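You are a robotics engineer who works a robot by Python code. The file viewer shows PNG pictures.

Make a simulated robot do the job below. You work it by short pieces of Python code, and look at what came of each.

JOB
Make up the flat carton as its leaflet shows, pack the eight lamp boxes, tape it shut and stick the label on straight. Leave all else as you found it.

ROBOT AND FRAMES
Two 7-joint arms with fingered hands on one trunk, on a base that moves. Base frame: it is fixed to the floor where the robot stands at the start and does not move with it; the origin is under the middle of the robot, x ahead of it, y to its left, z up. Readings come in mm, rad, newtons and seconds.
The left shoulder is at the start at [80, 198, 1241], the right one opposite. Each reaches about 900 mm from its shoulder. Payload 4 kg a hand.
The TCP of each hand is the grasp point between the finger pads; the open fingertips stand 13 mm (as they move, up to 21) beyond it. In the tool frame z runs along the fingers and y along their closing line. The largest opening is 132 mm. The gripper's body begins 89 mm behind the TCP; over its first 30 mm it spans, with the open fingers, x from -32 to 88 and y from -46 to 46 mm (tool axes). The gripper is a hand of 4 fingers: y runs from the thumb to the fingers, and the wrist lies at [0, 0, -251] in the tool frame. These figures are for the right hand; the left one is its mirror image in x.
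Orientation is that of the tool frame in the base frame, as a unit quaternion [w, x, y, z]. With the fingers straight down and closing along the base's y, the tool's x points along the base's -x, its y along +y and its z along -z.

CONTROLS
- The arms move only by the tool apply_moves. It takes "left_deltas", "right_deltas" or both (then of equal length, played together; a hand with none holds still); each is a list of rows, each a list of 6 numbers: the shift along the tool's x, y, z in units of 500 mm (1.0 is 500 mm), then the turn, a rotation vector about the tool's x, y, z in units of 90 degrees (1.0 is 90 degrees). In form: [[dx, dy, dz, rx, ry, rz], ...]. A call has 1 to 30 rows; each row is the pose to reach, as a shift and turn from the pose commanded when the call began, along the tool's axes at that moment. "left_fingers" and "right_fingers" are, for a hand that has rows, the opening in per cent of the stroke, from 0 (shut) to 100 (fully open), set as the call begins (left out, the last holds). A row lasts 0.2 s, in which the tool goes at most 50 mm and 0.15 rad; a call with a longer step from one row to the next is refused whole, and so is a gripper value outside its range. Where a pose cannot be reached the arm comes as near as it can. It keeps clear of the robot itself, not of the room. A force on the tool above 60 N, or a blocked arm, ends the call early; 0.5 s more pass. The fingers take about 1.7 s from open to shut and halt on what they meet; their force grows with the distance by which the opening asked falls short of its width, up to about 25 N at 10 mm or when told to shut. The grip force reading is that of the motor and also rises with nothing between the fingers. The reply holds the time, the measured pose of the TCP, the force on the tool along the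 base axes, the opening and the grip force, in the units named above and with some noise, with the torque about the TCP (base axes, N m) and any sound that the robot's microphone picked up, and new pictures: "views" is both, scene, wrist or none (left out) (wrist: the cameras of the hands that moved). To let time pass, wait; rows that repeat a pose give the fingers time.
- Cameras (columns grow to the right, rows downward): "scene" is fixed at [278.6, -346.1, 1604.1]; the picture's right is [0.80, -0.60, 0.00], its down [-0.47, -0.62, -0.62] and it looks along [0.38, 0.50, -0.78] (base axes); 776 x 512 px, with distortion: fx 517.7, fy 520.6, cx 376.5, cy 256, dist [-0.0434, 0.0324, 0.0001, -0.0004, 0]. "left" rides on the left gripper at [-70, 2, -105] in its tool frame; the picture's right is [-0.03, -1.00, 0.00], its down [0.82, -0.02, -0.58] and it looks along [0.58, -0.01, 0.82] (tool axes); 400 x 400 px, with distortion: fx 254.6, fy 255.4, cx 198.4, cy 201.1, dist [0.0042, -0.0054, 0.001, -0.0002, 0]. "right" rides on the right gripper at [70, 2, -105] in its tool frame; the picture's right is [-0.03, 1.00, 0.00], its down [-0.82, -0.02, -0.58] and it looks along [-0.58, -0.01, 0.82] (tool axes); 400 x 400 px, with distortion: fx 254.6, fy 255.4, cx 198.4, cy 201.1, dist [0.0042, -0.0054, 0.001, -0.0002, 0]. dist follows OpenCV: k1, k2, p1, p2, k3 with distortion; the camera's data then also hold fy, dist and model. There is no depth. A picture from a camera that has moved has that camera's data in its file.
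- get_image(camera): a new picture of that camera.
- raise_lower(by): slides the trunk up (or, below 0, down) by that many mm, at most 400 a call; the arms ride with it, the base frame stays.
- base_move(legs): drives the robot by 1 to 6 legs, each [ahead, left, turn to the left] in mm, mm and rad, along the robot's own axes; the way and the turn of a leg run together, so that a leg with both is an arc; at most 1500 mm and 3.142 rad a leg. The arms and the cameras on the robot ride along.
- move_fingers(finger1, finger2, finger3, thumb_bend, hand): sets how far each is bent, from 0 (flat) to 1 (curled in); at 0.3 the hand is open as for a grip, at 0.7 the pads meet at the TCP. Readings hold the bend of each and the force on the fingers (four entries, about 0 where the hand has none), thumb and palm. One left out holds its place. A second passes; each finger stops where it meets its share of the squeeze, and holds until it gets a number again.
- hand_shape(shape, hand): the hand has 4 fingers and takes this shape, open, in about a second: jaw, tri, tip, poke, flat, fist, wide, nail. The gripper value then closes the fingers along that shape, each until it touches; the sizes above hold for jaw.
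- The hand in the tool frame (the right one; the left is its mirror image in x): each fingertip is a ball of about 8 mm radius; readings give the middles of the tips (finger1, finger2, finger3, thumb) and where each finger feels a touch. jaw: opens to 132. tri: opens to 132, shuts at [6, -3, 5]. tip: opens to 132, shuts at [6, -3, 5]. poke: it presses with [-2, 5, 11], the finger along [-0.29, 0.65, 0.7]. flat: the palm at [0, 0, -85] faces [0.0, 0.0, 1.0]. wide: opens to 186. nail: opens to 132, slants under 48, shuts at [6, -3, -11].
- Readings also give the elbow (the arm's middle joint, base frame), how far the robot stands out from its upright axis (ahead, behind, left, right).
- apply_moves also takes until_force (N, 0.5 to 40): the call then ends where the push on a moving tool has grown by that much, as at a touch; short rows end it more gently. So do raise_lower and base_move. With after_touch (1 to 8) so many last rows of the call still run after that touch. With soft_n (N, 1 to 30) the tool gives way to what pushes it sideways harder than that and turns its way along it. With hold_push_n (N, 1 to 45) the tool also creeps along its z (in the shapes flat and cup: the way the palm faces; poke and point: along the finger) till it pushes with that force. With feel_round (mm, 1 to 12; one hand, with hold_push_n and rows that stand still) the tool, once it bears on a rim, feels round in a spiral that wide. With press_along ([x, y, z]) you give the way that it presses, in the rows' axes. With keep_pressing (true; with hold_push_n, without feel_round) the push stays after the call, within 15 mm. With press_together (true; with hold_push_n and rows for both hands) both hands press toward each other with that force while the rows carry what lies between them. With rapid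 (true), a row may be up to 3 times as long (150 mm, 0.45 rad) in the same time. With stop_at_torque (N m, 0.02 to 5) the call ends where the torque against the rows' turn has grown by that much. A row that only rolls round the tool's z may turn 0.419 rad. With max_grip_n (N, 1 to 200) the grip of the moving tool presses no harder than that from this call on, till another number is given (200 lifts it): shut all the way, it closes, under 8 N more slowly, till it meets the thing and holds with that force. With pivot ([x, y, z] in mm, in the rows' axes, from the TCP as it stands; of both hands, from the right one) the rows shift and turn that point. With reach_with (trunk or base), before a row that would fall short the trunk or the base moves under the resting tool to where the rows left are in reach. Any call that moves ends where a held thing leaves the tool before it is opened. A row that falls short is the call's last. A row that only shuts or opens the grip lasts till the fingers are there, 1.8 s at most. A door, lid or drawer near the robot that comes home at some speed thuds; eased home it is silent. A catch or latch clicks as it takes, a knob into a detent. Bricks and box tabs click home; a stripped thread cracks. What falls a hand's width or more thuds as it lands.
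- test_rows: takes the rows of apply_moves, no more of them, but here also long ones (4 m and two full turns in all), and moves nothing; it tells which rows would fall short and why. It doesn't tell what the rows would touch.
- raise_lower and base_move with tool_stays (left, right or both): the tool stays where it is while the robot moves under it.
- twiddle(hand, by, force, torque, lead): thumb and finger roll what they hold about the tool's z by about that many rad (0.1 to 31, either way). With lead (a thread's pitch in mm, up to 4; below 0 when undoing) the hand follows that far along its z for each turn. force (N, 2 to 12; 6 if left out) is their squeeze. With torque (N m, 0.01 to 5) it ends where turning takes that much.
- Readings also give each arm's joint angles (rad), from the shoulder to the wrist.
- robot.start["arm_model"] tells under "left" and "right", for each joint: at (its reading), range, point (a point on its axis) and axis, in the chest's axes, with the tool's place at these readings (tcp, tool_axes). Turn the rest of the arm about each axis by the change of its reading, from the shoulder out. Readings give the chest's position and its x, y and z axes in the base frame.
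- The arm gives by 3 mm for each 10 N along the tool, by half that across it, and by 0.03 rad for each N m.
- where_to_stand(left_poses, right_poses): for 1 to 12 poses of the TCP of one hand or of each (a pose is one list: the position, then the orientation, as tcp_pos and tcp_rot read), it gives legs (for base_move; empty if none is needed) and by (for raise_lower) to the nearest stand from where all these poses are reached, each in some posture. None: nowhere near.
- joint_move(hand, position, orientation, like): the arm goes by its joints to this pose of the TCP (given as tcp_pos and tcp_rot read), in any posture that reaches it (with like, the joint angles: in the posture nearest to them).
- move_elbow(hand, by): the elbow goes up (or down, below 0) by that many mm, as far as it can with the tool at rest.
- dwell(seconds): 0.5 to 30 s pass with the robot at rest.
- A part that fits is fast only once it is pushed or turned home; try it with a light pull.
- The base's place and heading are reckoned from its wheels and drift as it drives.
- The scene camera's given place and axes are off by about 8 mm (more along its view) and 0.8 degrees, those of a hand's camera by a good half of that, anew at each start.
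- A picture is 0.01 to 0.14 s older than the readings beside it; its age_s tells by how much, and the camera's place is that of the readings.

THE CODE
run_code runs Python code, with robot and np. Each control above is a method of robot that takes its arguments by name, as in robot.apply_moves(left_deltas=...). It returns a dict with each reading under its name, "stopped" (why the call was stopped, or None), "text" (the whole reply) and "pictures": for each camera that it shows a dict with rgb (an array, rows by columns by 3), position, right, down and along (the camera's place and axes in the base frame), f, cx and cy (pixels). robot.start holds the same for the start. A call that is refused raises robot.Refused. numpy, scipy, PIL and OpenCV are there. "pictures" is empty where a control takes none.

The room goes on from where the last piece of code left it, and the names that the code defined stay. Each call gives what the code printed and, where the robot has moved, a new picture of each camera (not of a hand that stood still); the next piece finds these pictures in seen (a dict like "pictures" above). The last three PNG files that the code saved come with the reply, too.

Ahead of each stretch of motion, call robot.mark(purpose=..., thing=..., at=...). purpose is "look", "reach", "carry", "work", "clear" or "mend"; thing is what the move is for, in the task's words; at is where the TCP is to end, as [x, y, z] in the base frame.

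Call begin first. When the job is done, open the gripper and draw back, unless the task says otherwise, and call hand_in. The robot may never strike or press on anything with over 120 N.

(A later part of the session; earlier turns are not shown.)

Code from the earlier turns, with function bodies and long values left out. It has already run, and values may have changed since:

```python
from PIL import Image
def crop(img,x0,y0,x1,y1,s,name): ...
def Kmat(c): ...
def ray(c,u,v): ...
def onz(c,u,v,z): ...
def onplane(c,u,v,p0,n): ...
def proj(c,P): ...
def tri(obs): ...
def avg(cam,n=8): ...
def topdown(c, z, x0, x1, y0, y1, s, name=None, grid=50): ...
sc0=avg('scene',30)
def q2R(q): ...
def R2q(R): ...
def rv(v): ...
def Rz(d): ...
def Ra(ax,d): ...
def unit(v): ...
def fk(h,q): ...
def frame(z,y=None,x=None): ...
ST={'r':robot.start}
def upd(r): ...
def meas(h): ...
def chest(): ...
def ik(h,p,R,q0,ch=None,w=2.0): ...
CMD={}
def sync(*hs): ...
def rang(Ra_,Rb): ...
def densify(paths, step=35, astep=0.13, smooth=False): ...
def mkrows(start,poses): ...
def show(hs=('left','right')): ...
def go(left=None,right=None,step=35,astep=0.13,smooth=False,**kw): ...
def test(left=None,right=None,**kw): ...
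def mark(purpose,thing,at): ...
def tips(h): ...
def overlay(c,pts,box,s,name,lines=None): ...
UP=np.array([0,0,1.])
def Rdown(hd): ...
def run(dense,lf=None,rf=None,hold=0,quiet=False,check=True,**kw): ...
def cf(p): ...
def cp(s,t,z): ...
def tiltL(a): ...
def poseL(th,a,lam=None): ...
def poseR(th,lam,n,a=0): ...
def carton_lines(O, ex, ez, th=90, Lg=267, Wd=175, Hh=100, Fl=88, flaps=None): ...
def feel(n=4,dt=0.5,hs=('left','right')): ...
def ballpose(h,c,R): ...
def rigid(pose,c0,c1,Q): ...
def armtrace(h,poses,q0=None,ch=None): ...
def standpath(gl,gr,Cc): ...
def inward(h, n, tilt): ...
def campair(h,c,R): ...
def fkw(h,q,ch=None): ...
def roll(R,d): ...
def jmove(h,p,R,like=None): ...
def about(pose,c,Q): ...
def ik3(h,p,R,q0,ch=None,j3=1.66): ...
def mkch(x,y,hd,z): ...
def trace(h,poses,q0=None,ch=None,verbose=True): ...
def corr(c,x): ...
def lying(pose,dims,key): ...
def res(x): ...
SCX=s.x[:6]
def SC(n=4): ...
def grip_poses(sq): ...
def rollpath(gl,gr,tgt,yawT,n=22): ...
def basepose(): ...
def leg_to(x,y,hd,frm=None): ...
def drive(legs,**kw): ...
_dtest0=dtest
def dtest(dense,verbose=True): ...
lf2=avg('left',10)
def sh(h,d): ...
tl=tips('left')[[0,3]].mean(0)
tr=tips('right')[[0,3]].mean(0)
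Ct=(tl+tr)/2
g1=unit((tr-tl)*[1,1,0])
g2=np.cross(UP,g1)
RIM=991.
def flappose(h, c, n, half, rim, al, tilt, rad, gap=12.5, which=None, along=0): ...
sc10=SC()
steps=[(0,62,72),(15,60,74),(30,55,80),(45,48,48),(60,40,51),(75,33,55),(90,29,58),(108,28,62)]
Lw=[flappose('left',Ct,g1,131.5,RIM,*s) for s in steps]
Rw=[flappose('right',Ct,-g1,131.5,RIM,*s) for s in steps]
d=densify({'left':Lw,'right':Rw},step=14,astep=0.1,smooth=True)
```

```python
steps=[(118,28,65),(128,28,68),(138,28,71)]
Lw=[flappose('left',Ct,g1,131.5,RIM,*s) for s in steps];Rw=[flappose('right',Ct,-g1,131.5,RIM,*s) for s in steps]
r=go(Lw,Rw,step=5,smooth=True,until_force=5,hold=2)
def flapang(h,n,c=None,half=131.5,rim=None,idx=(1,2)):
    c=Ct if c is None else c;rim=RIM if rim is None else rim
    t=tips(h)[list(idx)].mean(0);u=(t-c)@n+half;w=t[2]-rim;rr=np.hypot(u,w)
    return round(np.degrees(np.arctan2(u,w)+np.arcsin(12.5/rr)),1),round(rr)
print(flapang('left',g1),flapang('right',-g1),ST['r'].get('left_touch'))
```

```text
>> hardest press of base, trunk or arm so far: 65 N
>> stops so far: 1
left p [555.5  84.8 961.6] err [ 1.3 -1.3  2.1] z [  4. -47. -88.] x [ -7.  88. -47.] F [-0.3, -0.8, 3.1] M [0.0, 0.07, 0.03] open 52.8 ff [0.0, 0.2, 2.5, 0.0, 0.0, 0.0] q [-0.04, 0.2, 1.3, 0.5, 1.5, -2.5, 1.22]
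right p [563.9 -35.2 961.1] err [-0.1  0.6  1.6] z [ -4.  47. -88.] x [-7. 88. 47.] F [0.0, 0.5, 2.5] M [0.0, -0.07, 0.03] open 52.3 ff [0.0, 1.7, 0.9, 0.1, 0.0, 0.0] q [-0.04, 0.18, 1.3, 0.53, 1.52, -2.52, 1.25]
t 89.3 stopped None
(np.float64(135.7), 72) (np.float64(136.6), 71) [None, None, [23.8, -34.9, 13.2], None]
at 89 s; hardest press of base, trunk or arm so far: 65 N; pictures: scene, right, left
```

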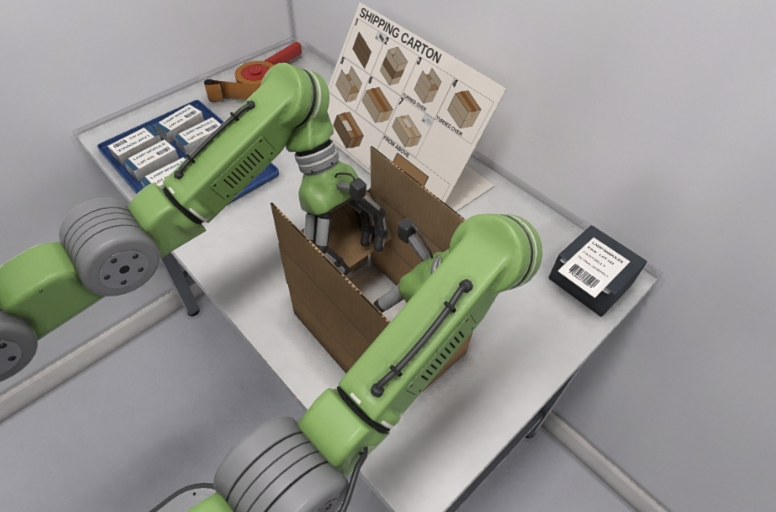

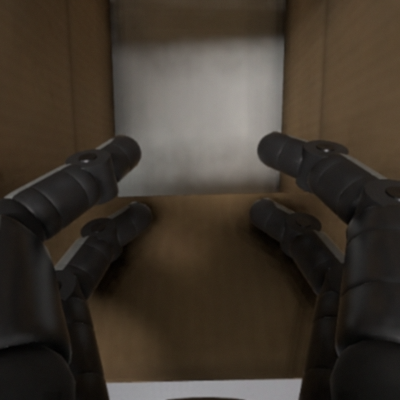

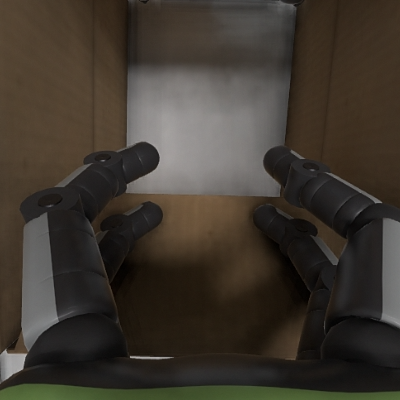

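```python
steps=[(120,28,66),(104,28,62),(88,28,62)]
Lw=[flappose('left',Ct,g1,131.5,RIM,*s) for s in steps];Rw=[flappose('right',Ct,-g1,131.5,RIM,*s) for s in steps]
mark('clear','short flaps of the bottom',Lw[-1][0])
r=go(Lw,Rw,step=16,smooth=True,hold=2)
print(flapang('left',g1),flapang('right',-g1))
```

```text
>> hardest press of base, trunk or arm so far: 65 N
>> stops so far: 1
left p [ 556.7   80.8 1017.9] err [ 2.1 -0.6 -0.6] z [  4. -47. -88.] x [ -7.  88. -47.] F [-0.8, 0.3, 1.6] M [0.02, 0.03, 0.03] open 52.9 ff [0.0, 0.0, 1.2, 0.0, 0.0, 0.1] q [-0.05, 0.29, 1.44, 0.33, 1.59, -2.6, 1.34]
right p [ 563.   -31.7 1018.8] err [-0.6 -0.6  0.3] z [ -4.  47. -88.] x [-7. 88. 47.] F [0.6, 0.4, 0.7] M [-0.01, 0.04, 0.0] open 53.2 ff [0.0, 0.1, 1.1, 0.0, 0.0, 0.0] q [-0.04, 0.28, 1.44, 0.35, 1.61, -2.62, 1.37]
t 91.4 stopped None
(np.float64(88.3), 64) (np.float64(87.5), 63)
at 91 s; hardest press of base, trunk or arm so far: 65 N; pictures: scene, right, left
```

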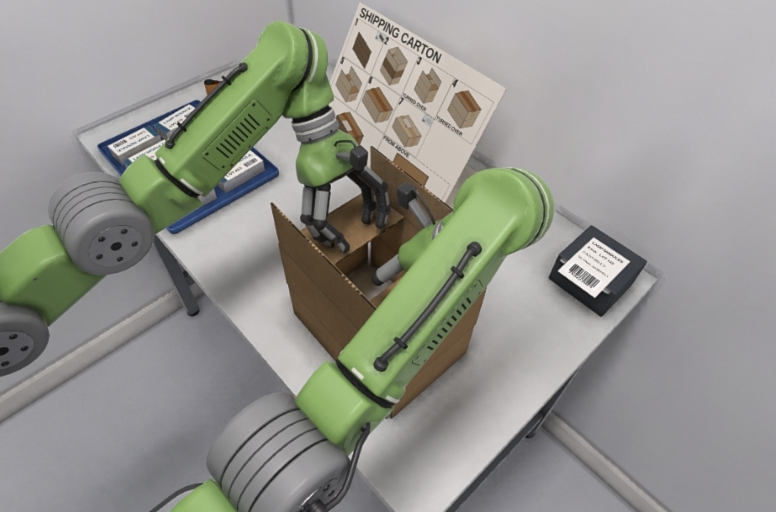

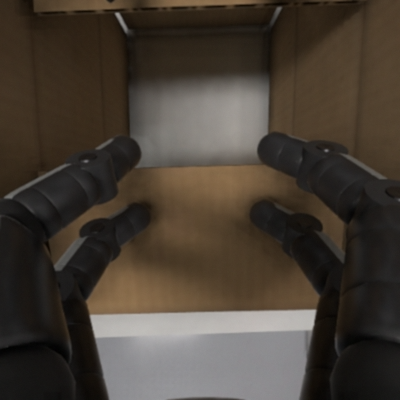

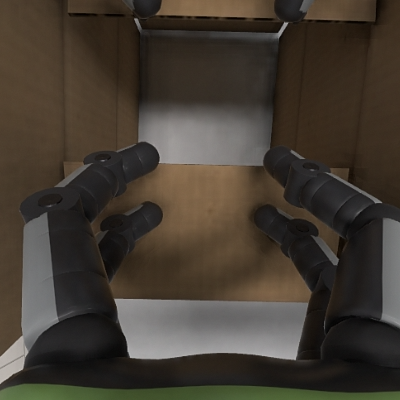

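```python
def lift(by,**kw):
    r=upd(robot.raise_lower(by=by,**kw));sync();print('chest',chest()[0],r['stopped']);return r
mark('clear','short flaps of the bottom',CMD['left'][0]+UP*125)
lift(125)
sc11=SC()
overlay(sc11,None,(230,110,530,440),3.3,'a.png',carton_lines(Ct*[1,1,0]+UP*940.5-g1*133-g2*93,g1,UP,90,266,186,101,90))
show()
```

```text
chest [ -12.3  -23.4 1353.5] None
left p [ 555.2   80.4 1144. ] err [0. 0. 0.] z [  4. -47. -88.] x [ -7.  88. -47.] F [0.0, -0.5, -0.4] M [-0.02, 0.01, 0.01] open 52.4 ff [0.0, 0.0, 0.1, 0.1, 0.0, 0.0] q [-0.05, 0.29, 1.45, 0.32, 1.59, -2.6, 1.34]
right p [ 563.5  -30.3 1143.3] err [0. 0. 0.] z [ -4.  47. -88.] x [-7. 88. 47.] F [0.3, -0.2, -0.7] M [-0.01, 0.02, 0.0] open 52.8 ff [0.0, 0.0, 0.1, 0.0, 0.0, 0.0] q [-0.05, 0.28, 1.44, 0.35, 1.62, -2.62, 1.38]
t 93.5 stopped None
at 93 s; hardest press of base, trunk or arm so far: 65 N; pictures: scene, right, left, a.png
```

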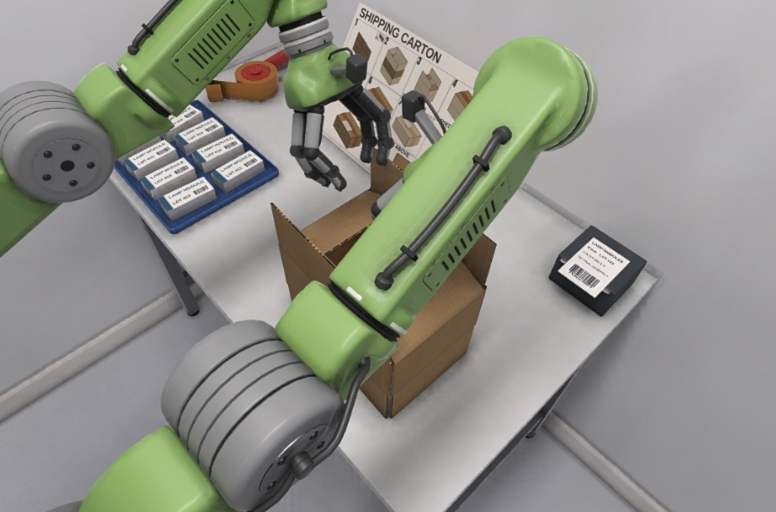

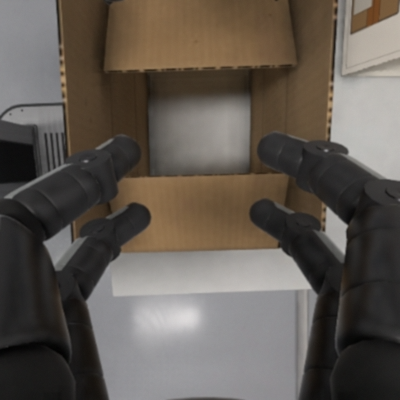

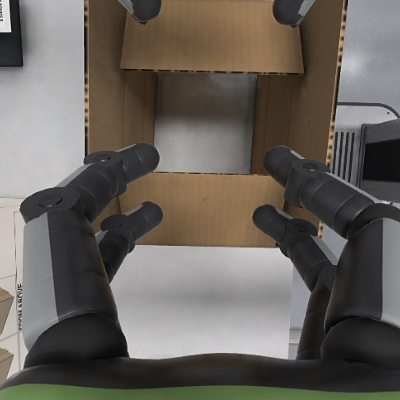

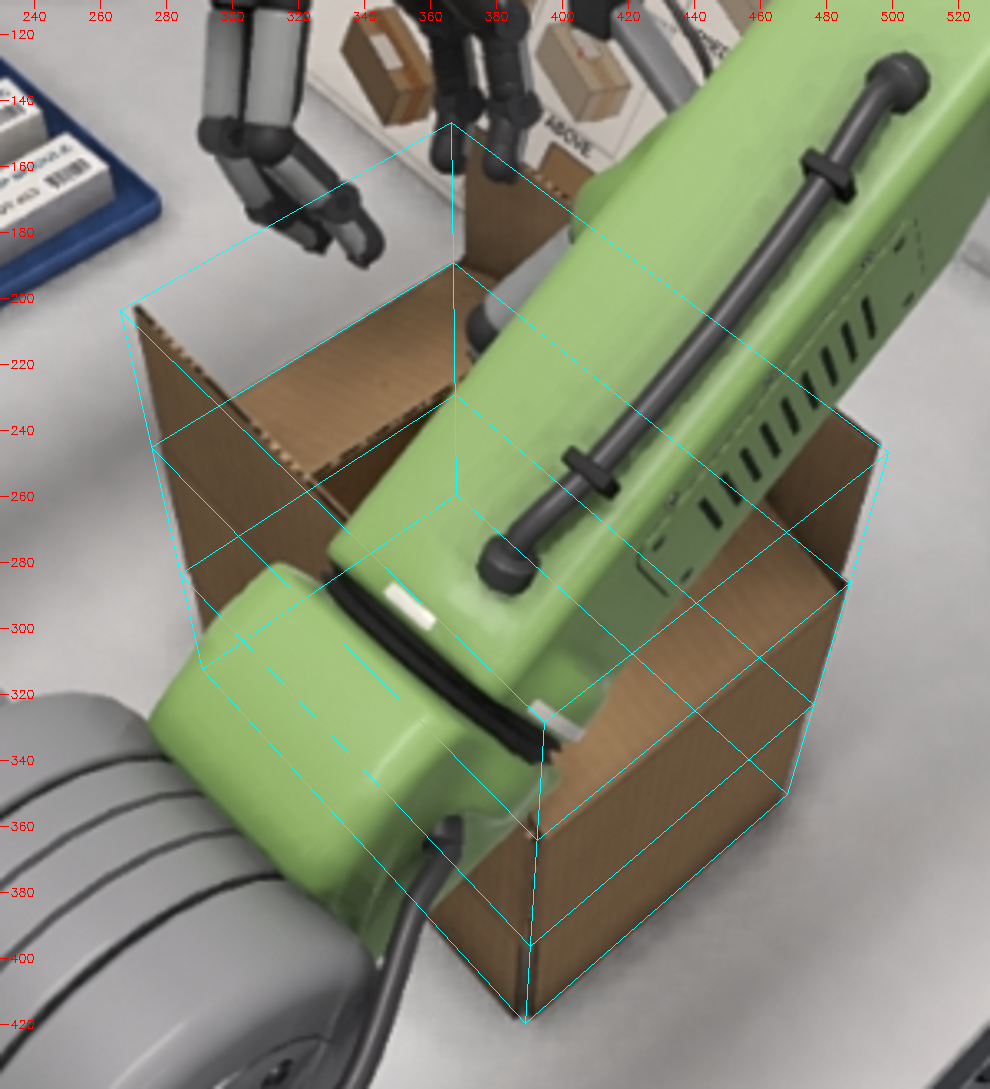

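```python
l11=avg('left',4);r11=avg('right',4)
def tf(p): p=np.array(p)-Ct*[1,1,0];return np.array([p@g1,p@g2,p[2]])
# left short flap tip: right cam corners / left cam edge
for nm,a,b in(('L tip',(r11,200,69),(l11,205,173)),('R tip',(r11,200,175),(l11,212,72))):
    o1,d1=ray(*a);o2,d2=ray(*b);A=np.array([[d1@g1,-d2@g1],[d1[2],-d2[2]]]);t=np.linalg.solve(A,[(o2-o1)@g1,(o2-o1)[2]]);p=tf(o1+d1*t[0]);print(nm,p,np.degrees(np.arctan2(131.5-abs(p[0]),p[2]-RIM)))
print('near flap top',tf(onz(r11,66,100,1081)),tf(onz(l11,338,100,1081)),'far',tf(onz(r11,332,100,1081)),tf(onz(l11,85,100,1081)))
scc=corr(sc0,SCX)
for z in(845,852):print('gun',z,[onz(scc,u,v,z) for u,v in((255.5,72.2),(208.5,81.3),(219.3,83.7))])
for z in(832,840):print('handle',z,[onz(scc,u,v,z) for u,v in((298.5,43.5),(270,61))])
print('wall',onz(scc,0,422.5,0),onz(scc,180,307,0),'table',[onz(scc,u,v,800) for u,v in((75,135),(293,39),(657,279),(450,511))],'leg',onz(scc,193,315,0))
qB=np.array([-0.05,0.28,1.44,0.35,1.2,-2.5,2.5])
for hd in(12,192):
    ch=mkch(150,540,50,1150);q,e,a=ik('right',[835,825,826],Rdown(hd),np.r_[qB[:6],2.8 if hd==12 else 0],ch);print(hd,np.round(q,2).tolist(),round(e),round(a,2))
for p,hd in(([790,-100,826],60),([790,-100,826],30),([620,-165,826],20)):
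    ch=mkch(130,0,5,1200);q,e,a=ik('right',p,Rdown(hd),qB,ch);print(p,hd,np.round(q,2).tolist(),round(e),round(a,2))
```

```text
L tip [ -48.8    3.1 1017.6] 72.20080664227966
R tip [  49.4    1.1 1005.1] 80.25318172479577
near flap top [  -7.3  -92.4 1081. ] [   6.1  -98.3 1081. ] far [  -2.8   95.1 1081. ] [   1.5   80.9 1081. ]
gun 845 [array([751.8, 814.5, 845. ]), array([634.5, 850.3, 845. ]), array([652.1, 823.6, 845. ])]
gun 852 [array([747.3, 803.7, 852. ]), array([631.2, 839.2, 852. ]), array([648.6, 812.7, 852. ])]
handle 832 [array([928.6, 891.3, 832. ]), array([818.2, 859.4, 832. ])]
handle 840 [array([921.8, 878.4, 840. ]), array([812.5, 846.9, 840. ])]
wall [-317.8  845.9    0. ] [321.9 911.5   0. ] table [array([292.1, 907.6, 800. ]), array([956.1, 974.8, 800. ]), array([1063.2, -208.6,  800. ]), array([ 465.3, -274. ,  800. ])] leg [346.  850.8   0. ]
12 [0.24, 0.8, 0.68, 0.28, 0.77, -2.2, 2.77] 0 0.0
192 [0.24, 0.8, 0.66, 0.32, 0.79, -2.22, -0.36] 0 0.0
[790, -100, 826] 60 [-0.07, 0.59, 0.73, 0.45, 0.78, -2.21, 1.46] 0 0.0
[790, -100, 826] 30 [-0.07, 0.59, 0.77, 0.39, 0.76, -2.17, 1.96] 0 0.0
[620, -165, 826] 20 [0.02, -0.41, 1.48, 0.88, 1.02, -2.55, 2.31] 0 0.0
at 93 s; hardest press of base, trunk or arm so far: 65 N; pictures: none, as the robot has not moved
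```

```python
def rel(p):
    c,R=chest();return np.array([c[0],c[1],0])+Rz(np.degrees(np.arctan2(R[1,0],R[0,0])))@np.array(p,float)
def hvec(d): return np.array([np.cos(np.radians(d)),np.sin(np.radians(d)),0])
C0t=Ct*[1,1,0]
Rpin=inward('left',g1,0)
Lw=[(C0t-g2*60-g1*25+UP*1125,inward('left',g1,14)),(C0t-g2*92+UP*1103,Rpin),(C0t-g2*93+UP*1058,Rpin)]
Rw=[(rel([540,-110,1140]),inward('right',hvec(70),32)),(rel([505,-200,1135]),inward('right',hvec(35),36)),(rel([490,-240,1130]),inward('right',hvec(10),40))]
mark('reach','near long flap, to turn the carton',Lw[-1][0])
r=go(Lw,Rw,step=30,astep=0.145,smooth=True)
```

```text
TEST: left hand would fall short: row 6, 7 (row 6: joint 3, 6 at its end (1 is at the shoulder); short by 6.0 mm and 0.035 rad; another posture of the arm reaches the last pose; with reach_with the robot looks for a place from which the rows are in reach)
left fingertips at the last pose, as now bent (base frame): [[501.0, 3.0, 1053.0], [500.0, 39.0, 1053.0], [431.0, 33.0, 1053.0], [434.0, -3.0, 1053.0]]
right fingertips at the last pose, as now bent (base frame): [[518.0, -251.0, 1138.0], [492.0, -255.0, 1114.0], [479.0, -187.0, 1115.0], [507.0, -183.0, 1139.0]]
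Traceback (most recent call last):
  File "code53", line 9, in <module>
    r=go(Lw,Rw,step=30,astep=0.145,smooth=True)
  File "code6", line 67, in go
    return run(densify(paths,step,astep,smooth),**kw)
  File "code11", line 10, in run
    if check and not dtest(dense): raise RuntimeError('not run')
                                   ^^^^^^^^^^^^^^^^^^^^^^^^^^^^^
RuntimeError: not run
at 93 s; hardest press of base, trunk or arm so far: 65 N; pictures: scene
```

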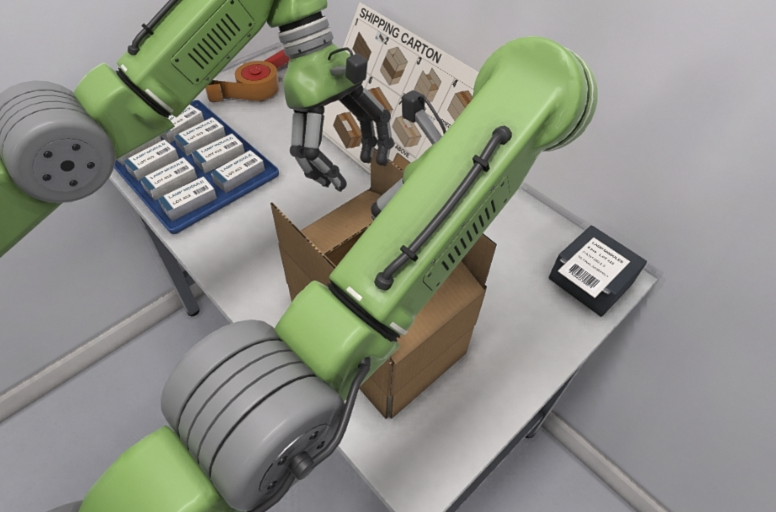

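```python
Lw=[(C0t-g2*65-g1*25+UP*1122,Ra(g1,8)@inward('left',g1,14)),(C0t-g2*92+UP*1098,Ra(g1,9)@Rpin),(C0t-g2*93+UP*1058,Rpin)]
r=go(Lw,Rw,step=30,astep=0.145,smooth=True)
```

```text
>> the right upper arm leant on something, up to 66 N
>> hardest press of base, trunk or arm so far: 65 N
>> stops so far: 2
>> stopped in row 10 (right hand): the arm was blocked (upper arm on the robot's body); the commanded pose is now the measured one
STOP: stopped in row 10 (right hand): the arm was blocked (upper arm on the robot's body); the commanded pose is now the measured one
left p [ 466.8   17.4 1089.7] err [0. 0. 0.] z [ 11.   1. -99.] x [ -8. 100.  -0.] F [-0.4, -0.5, -0.2] M [0.01, 0.0, 0.01] open 52.4 ff [0.0, 0.1, 0.0, 0.1, 0.1, 0.0] q [-0.49, -0.15, 1.59, 0.7, 1.16, -2.78, 1.67]
right p [ 504.8 -190.8 1133.3] err [0. 0. 0.] z [ 53.  29. -80.] x [70. 38. 61.] F [0.8, -0.1, 0.3] M [0.01, 0.01, 0.03] open 52.8 ff [0.1, 0.1, 0.0, 0.0, 0.0, 0.1] q [0.26, -0.75, 1.64, 1.41, 1.15, -2.17, 1.84]
t 96.0 stopped stopped in row 10 (right hand): the arm was blocked (upper arm on the robot's body); the commanded pose is now the measured one
at 96 s; hardest press of base, trunk or arm so far: 65 N; pictures: scene, right, left
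```

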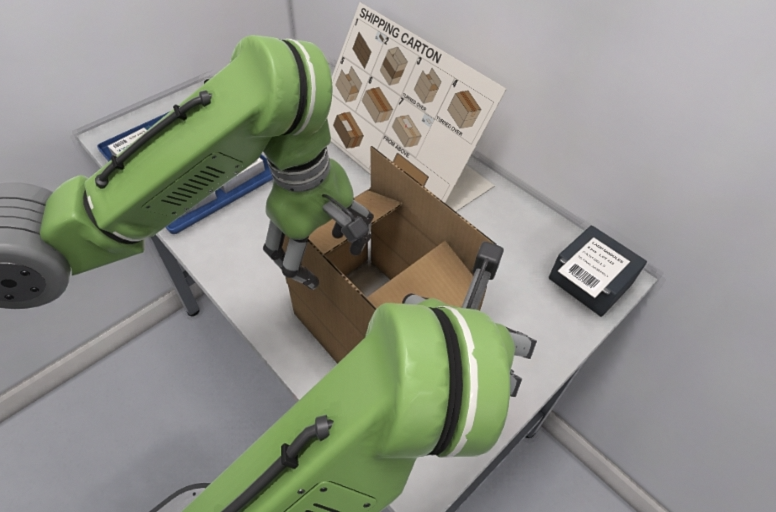

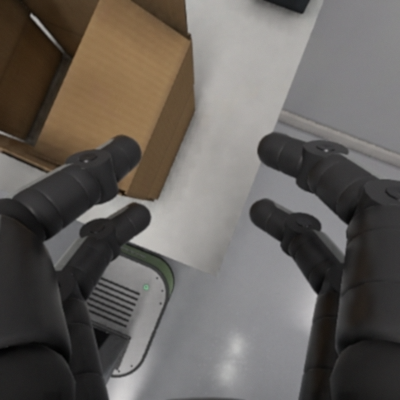

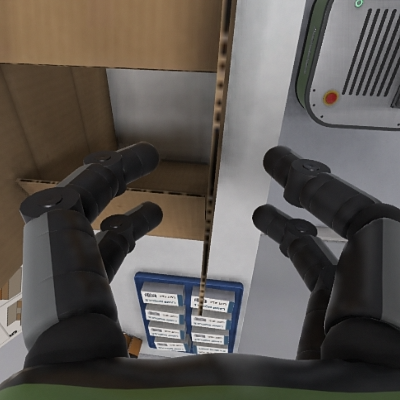

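```python
def selfmargin(q):
    j1,j2=q[0],q[1]
    lim=np.interp(j1,[-0.45,-0.2,-0.1,0.55,0.9,1.3],[-1.1,-0.9,-0.6,-0.58,-0.36,-0.25])
    return j2-lim
def trace(h,poses,q0=None,ch=None,verbose=True):
    q=np.array(ST['r'][h+'_joint angles']) if q0 is None else np.array(q0,float)
    ch=ch or chest();worst=9;we=0
    for p,R in poses:
        q,e,a=ik3(h,p,R,q,ch);loc=fk(h,q)[2];pts=loc@ch[1].T+ch[0]
        worst=min(worst,selfmargin(q));we=max(we,e+200*a)
        if verbose:print(h,'q',np.round(q*100).astype(int),'err %.0f %.2f'%(e,a),'m %.2f'%selfmargin(q),'elbow',np.round(pts[3]),'wrist',np.round(pts[5]),'wloc',np.round(loc[5]))
    return q,round(float(worst),2),round(we,1)
def dtest(dense,verbose=True,skip=0):
    ok=_dtest0(dense,verbose)
    for h in dense:
        P=dense[h][skip:];P=P[::2]+[P[-1]]
        q,w,e=trace(h,P,verbose=False)
        if w<0: print('SELF CLEARANCE',h,w);ok=False
    return ok
_print=print
def print(*a,**k):
    if a and a[0]=='>>' and len(a)>1 and (a[1].startswith('hardest press') or a[1].startswith('stops so far')): return
    _print(*a,**k)
Lw=[(C0t-g2*93+UP*1058,Rpin)]
Rw=[(rel([570,-215,1130]),inward('right',hvec(20),34))]
trace('right',Rw)
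d=densify({'left':Lw,'right':Rw},step=16)
mark('mend','right arm: clear of the trunk; left hand to the near long flap',Lw[0][0])
if dtest(d,skip=3): r=run(d,check=False)
```

```text
right q [  15  -45  166  103   92 -206  194] err 0 0.00 m 0.14 elbow [ 180. -220. 1180.] wrist [ 443. -237. 1338.] wloc [ 434. -251.  -18.]
>> the right upper arm leant on something, up to 60 N
>> stopped in row 2 (right hand): the arm was blocked (upper arm on the robot's body); the commanded pose is now the measured one
STOP: stopped in row 2 (right hand): the arm was blocked (upper arm on the robot's body); the commanded pose is now the measured one
left p [ 467.5   17.2 1090.7] err [0. 0. 0.] z [ 11.   1. -99.] x [ -8. 100.  -0.] F [0.3, -0.6, 0.5] M [0.02, 0.02, -0.02] open 52.4 ff [0.1, 0.1, 0.0, 0.0, 0.1, 0.1] q [-0.49, -0.14, 1.6, 0.69, 1.16, -2.79, 1.68]
right p [ 505.  -191.  1133.8] err [0. 0. 0.] z [ 53.  29. -80.] x [70. 38. 61.] F [-0.2, 0.7, 0.6] M [0.02, -0.02, 0.03] open 52.8 ff [0.0, 0.0, 0.0, 0.1, 0.0, 0.1] q [0.26, -0.73, 1.63, 1.41, 1.17, -2.19, 1.85]
t 96.6 stopped stopped in row 2 (right hand): the arm was blocked (upper arm on the robot's body); the commanded pose is now the measured one
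at 97 s; hardest press of base, trunk or arm so far: 65 N; pictures: scene
```

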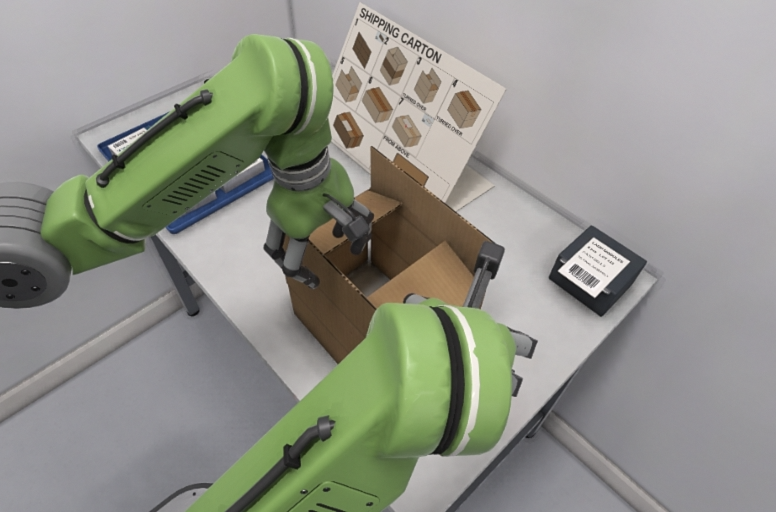

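```python
r=upd(robot.dwell(seconds=0.5));print(r['text'])
t=robot.test_rows(right_deltas=mkrows(CMD['right'],[Rw[0]]));print(t['text'])
q=np.array(r['right_joint angles']);print(fk('right',q)[2])
```

```text
time_s: 97.1
left_tcp_pos: [467.8, 17.2, 1090.4]
left_tcp_rot: [0.038, 0.678, 0.733, 0.042]
left_contact_force: [0.3, -0.4, -0.5]
left_mean force: [0.1, 0.32, -0.4]
left_moment: [0.0, -0.03, 0.02]
left_opening: 52.4
left_grasp_force: 0.1
left_shape: jaw
left_bend: [0.54, 0.54, 0.54, 0.54]
left_finger forces: [0.0, 0.1, 0.0, 0.1, 0.1, 0.1]
left_fingertips: [[-18.7, 33.3, 4.3], [17.8, 35.0, 4.5], [17.9, -33.8, 4.6], [-17.2, -33.3, 4.7]]
left_joint angles: [-0.489, -0.145, 1.599, 0.689, 1.162, -2.784, 1.676]
left_elbow: [182.1, 125.0, 1206.5]
right_tcp_pos: [505.3, -190.9, 1133.5]
right_tcp_rot: [-0.079, 0.918, 0.235, 0.311]
right_contact_force: [-1.0, 0.9, 0.0]
right_mean force: [-0.21, -0.17, 0.02]
right_moment: [0.01, 0.0, 0.03]
right_opening: 52.8
right_grasp_force: 0.0
right_shape: jaw
right_bend: [0.54, 0.54, 0.54, 0.54]
right_finger forces: [0.1, 0.0, 0.0, 0.1, 0.0, 0.0]
right_fingertips: [[17.8, 34.9, 4.8], [-18.4, 33.9, 6.2], [-18.1, -34.8, 4.4], [18.9, -33.9, 4.5]]
right_joint angles: [0.258, -0.728, 1.628, 1.412, 1.166, -2.192, 1.854]
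right_elbow: [125.0, -219.6, 1156.3]
trunk travel left (down, up): [-767.0, 73.0]
robot x, y, heading: [-19.8, -23.3, 0.085]
stands out: [547.0, 275.0, 289.0, 337.0]
chest position: [-12.4, -22.4, 1355.4]
chest axes: [[0.9962, 0.0865, -0.0018], [-0.0865, 0.9962, 0.0006], [0.0019, -0.0005, 1.0]]
hardest press of base, trunk or arm so far: 65 N
stops so far: 3
every row is in reach
right fingertips at the last pose, as now bent (base frame): [[603.0, -214.0, 1136.0], [575.0, -223.0, 1115.0], [551.0, -159.0, 1115.0], [580.0, -149.0, 1136.0]]
Traceback (most recent call last):
  File "code56", line 3, in <module>
    q=np.array(r['right_joint angles']);print(fk('right',q)[2])
                                        ~~~~~^^^^^^^^^^^^^^^^^^
  File "code55", line 22, in print
    if a and a[0]=='>>' and len(a)>1 and (a[1].startswith('hardest press') or a[1].startswith('stops so far')): return
             ^^^^^^^^^^
ValueError: The truth value of an array with more than one element is ambiguous. Use a.any() or a.all()
at 97 s; hardest press of base, trunk or arm so far: 65 N; pictures: scene
```

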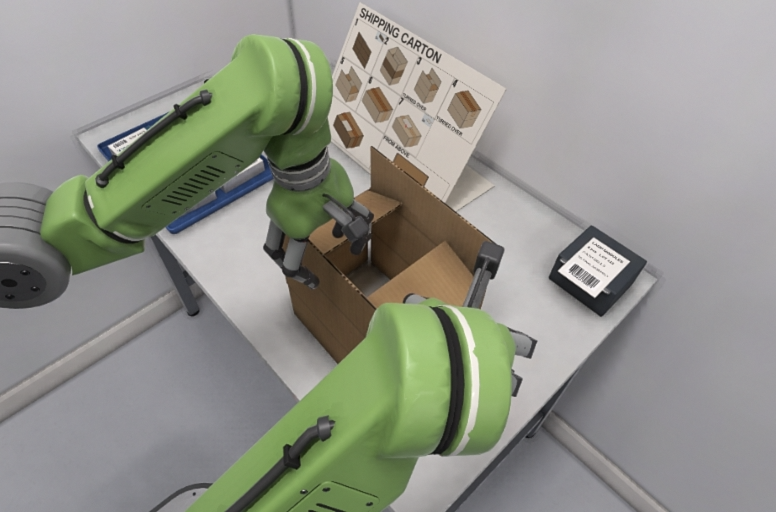

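```python
def print(*a,**k):
    if len(a)>1 and isinstance(a[0],str) and a[0]=='>>' and (a[1].startswith('hardest press') or a[1].startswith('stops so far')): return
    _print(*a,**k)
sync()
pR=rel([590,-215,1130]);RR=inward('right',hvec(20),32)
q,e,a=ik3('right',pR,RR,ST['r']['right_joint angles'],j3=1.35);print(np.round(q,2).tolist(),e)
r=jmove('right',pR,RR,q);print([l for l in r['text'].split('\n') if 'leant' in l or 'stop' in l])
if not r['stopped']:
    mark('reach','near long flap, to turn the carton',C0t-g2*93+UP*1058)
    r=go([(C0t-g2*93+UP*1058,Rpin)],step=20)
```

```text
[0.13, -0.17, 1.35, 1.15, 1.03, -2.26, 2.1] 0.00031532467482833223
right p [ 594.2 -186.4 1129.6] err [ 0.2 -0.8 -0.4] z [ 50.  18. -85.] x [80. 29. 53.] F [0.3, -0.6, -0.7] M [0.01, 0.04, -0.01] open 52.8 ff [0.0, 0.0, 0.0, 0.0, 0.1, 0.0] q [0.13, -0.28, 1.56, 0.97, 0.94, -2.13, 1.99]
t 98.7 stopped None
['stops so far: 3']
left p [ 465.    18.2 1057.5] err [-1.4  0.5 -0.5] z [   0.    0. -100.] x [ -8. 100.   0.] F [-0.1, 0.1, -1.1] M [0.0, -0.01, -0.01] open 52.4 ff [0.1, 0.1, 0.0, 0.0, 0.0, 0.0] q [-0.46, -0.09, 1.54, 0.58, 1.2, -2.76, 1.65]
t 99.8 stopped None
at 100 s; hardest press of base, trunk or arm so far: 65 N; pictures: scene, right, left
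```

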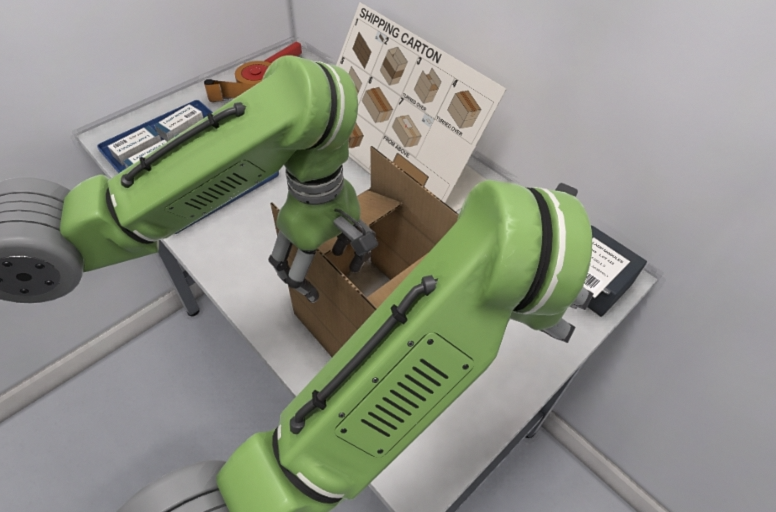

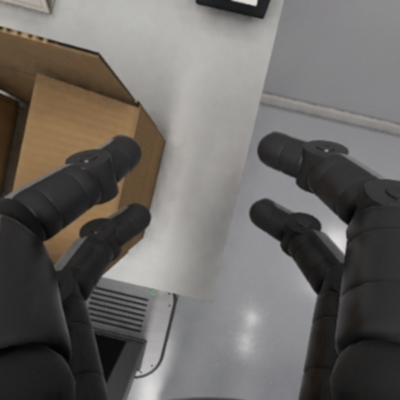

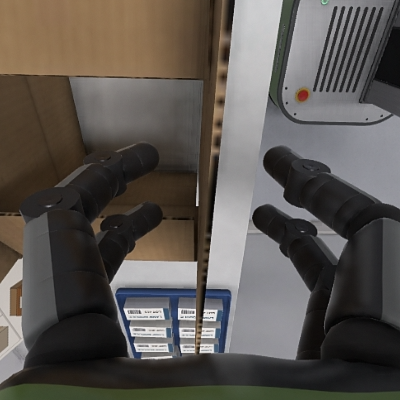

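```python
mark('work','carton: turn it lengthwise on the table',C0t-g1*93+UP*1058)
r=go([CMD['left']],lf=0,max_grip_n=14,hold=3,check=False)
p0=CMD['left']
path=[about(p0,C0t,Rz(-a)) for a in np.linspace(0,89.6,17)[1:]]
r=run({'left':path})
sc12=SC()
h1=hvec(5);h2=hvec(95)
overlay(sc12,None,(230,110,530,440),3.3,'a.png',carton_lines(C0t+UP*940.5-h1*133-h2*93,h1,UP,90,266,186,101,90))
```

```text
left p [ 465.    18.6 1057.2] err [-1.4  0.9 -0.8] z [   0.    0. -100.] x [ -8. 100.   0.] F [0.0, -0.6, 0.4] M [-0.02, -0.03, -0.03] open 0.0 ff [12.7, 12.6, 11.5, 0.0, 13.6, 0.0] q [-0.46, -0.09, 1.54, 0.58, 1.2, -2.76, 1.65]
t 103.1 stopped None
left p [ 549.7  119.  1058.5] err [-1.3  1.2  0.5] z [   0.    0. -100.] x [100.   9.   0.] F [0.0, 0.0, -0.2] M [0.02, 0.01, 0.03] open 0.0 ff [13.7, 11.5, 12.2, 0.0, 13.2, 0.1] q [-0.21, 0.27, 1.09, 0.7, 1.31, -2.88, -0.04]
t 106.9 stopped None
at 107 s; hardest press of base, trunk or arm so far: 65 N; pictures: scene, left, a.png
```

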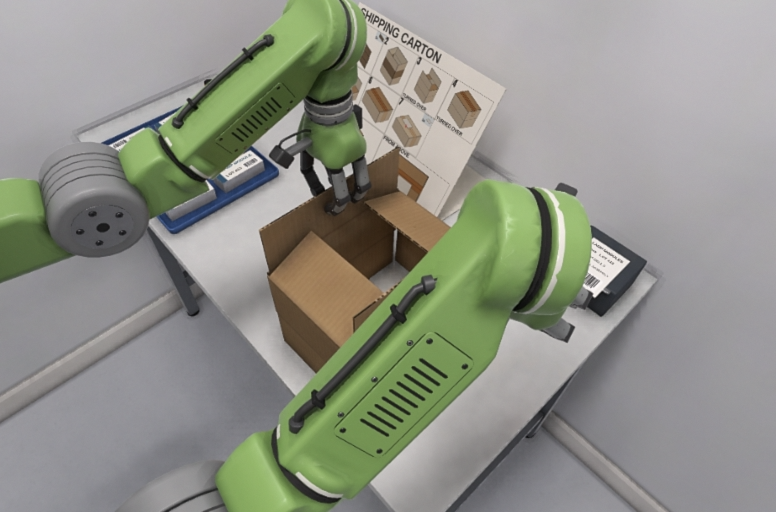

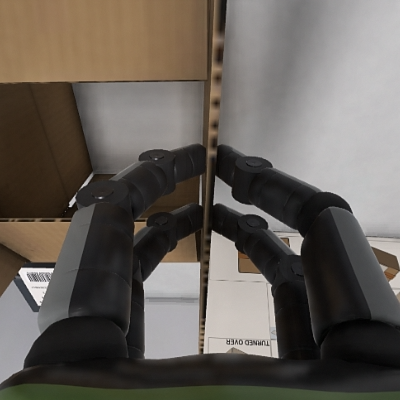

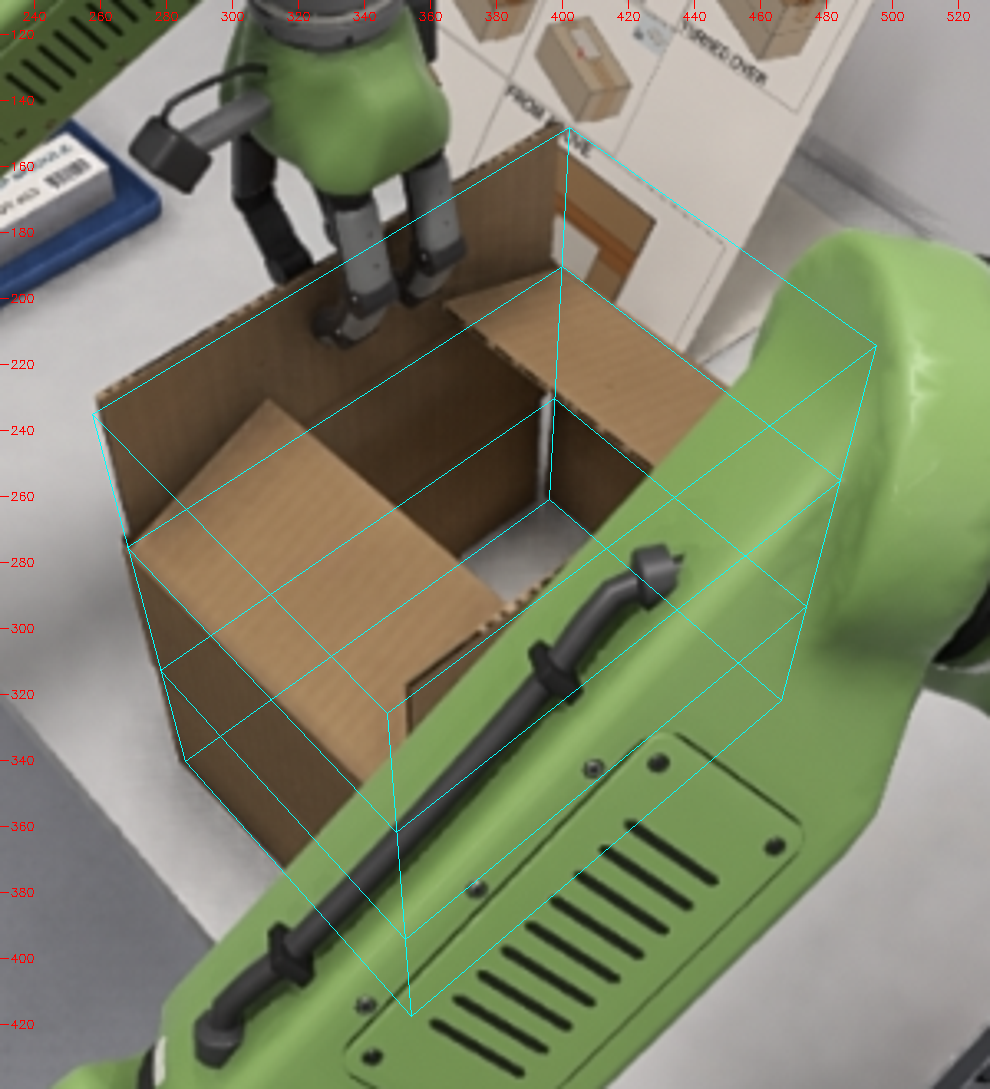

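```python
p,R=CMD['left']
pt=rel([425,-95,1135]);Rt=frame(hvec(5-42)*np.sin(np.radians(30))-UP*np.cos(np.radians(30)),x=hvec(5-42))
Lw=[(p+UP*12,R),(p+UP*48+h1*4,Ra(h2,-9)@R),((p+pt)/2*[1,1,0]+UP*1128,Rz(-20)@Ra(h2,-20)@R),(pt,Rt)]
trace('left',Lw)
mark('clear','long flap of the carton',pt)
go([CMD['left']],lf=40,hold=2,check=False,quiet=True)
r=go(Lw,step=30,smooth=True)
```

```text
left q [ -21   29  153    3   87 -234  -49] err 0 0.00 m 1.19 elbow [ 250.  155. 1272.] wrist [ 551.  118. 1321.] wloc [573.  93. -35.]
left q [ -22   13  166   21   82 -233  -50] err 0 0.00 m 1.05 elbow [ 226.  155. 1262.] wrist [ 516.  115. 1354.] wloc [538.  93.  -2.]
left q [ -46  -30  166   91   92 -247  -51] err 0 0.00 m 0.80 elbow [ 163.  134. 1197.] wrist [ 402.   40. 1364.] wloc [418.  28.   7.]
left q [ -69  -55  166  121   83 -225  -80] err 0 0.00 m 0.55 elbow [ 115.  134. 1172.] wrist [ 320.   -6. 1353.] wloc [332. -11.  -4.]
left p [ 418.7  -81.8 1135.5] err [-1.1  0.4  0.5] z [ 40. -30. -86.] x [ 69. -52.  50.] F [-0.4, 0.6, 0.3] M [-0.01, 0.02, 0.0] open 52.3 ff [0.0, 0.0, 0.0, 0.0, 0.0, 0.0] q [-0.7, -0.28, 1.25, 1.52, 1.06, -2.58, -0.55]
t 111.4 stopped None
at 111 s; hardest press of base, trunk or arm so far: 65 N; pictures: scene, left
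```

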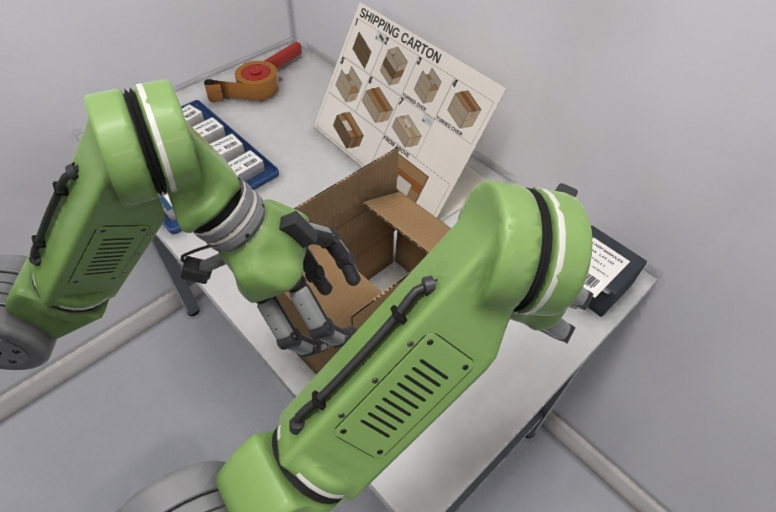

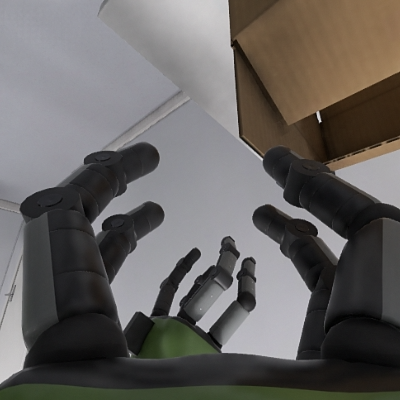

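```python
mark('reach','tape dispenser',[835,835,826])
l1_=leg_to(65,330,24);l2_=leg_to(152,535,49,frm=(65,330,np.radians(24)))
r=drive([l1_,l2_]);show()
```

```text
base 148 543 49.5 [142.6, 543.6, 0.869] None [633.0, 275.0, 315.0, 312.0]
left p [ 496.3  803.  1135.4] err [0. 0. 0.] z [ 50.   7. -87.] x [86. 12. 50.] F [-0.4, -0.6, 0.3] M [0.0, -0.03, 0.02] open 52.3 ff [0.1, 0.1, 0.1, 0.0, 0.0, 0.0] q [-0.7, -0.32, 1.31, 1.48, 1.02, -2.52, -0.59]
right p [ 695.   852.6 1129. ] err [0. 0. 0.] z [ 23.  48. -85.] x [36. 77. 53.] F [-0.2, -0.1, 0.1] M [0.0, -0.03, 0.0] open 52.8 ff [0.1, 0.0, 0.0, 0.0, 0.0, 0.0] q [0.13, -0.28, 1.54, 0.99, 0.94, -2.13, 2.0]
t 115.7 stopped None
at 116 s; hardest press of base, trunk or arm so far: 65 N; pictures: scene, right, left
```

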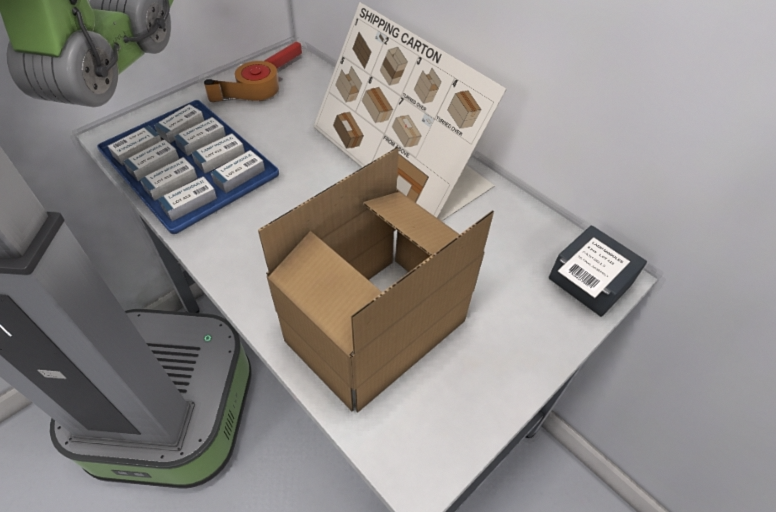

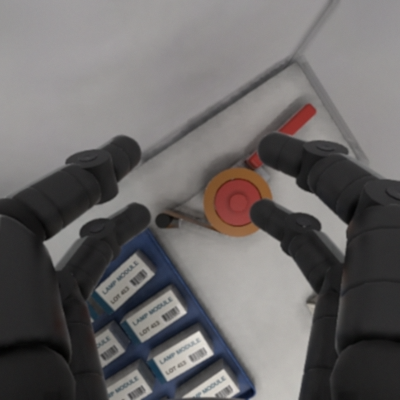

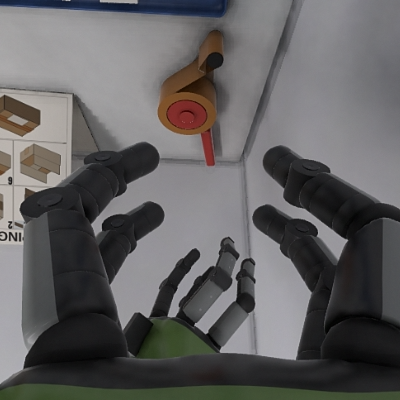

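```python
sc13=SC(10);r13=avg('right',8);l13=avg('left',8)
lift(-160)
r14=avg('right',10);l14=avg('left',10)
overlay(r14,None,(100,40,400,300),4,'a.png');overlay(l14,None,(120,40,290,240),5.5,'b.png');overlay(l13,None,(140,10,260,180),6,'c.png')
```

```text
chest [ 148.   540.1 1202.3] None
at 118 s; hardest press of base, trunk or arm so far: 65 N; pictures: scene, right, left, a.png, b.png, c.png
```

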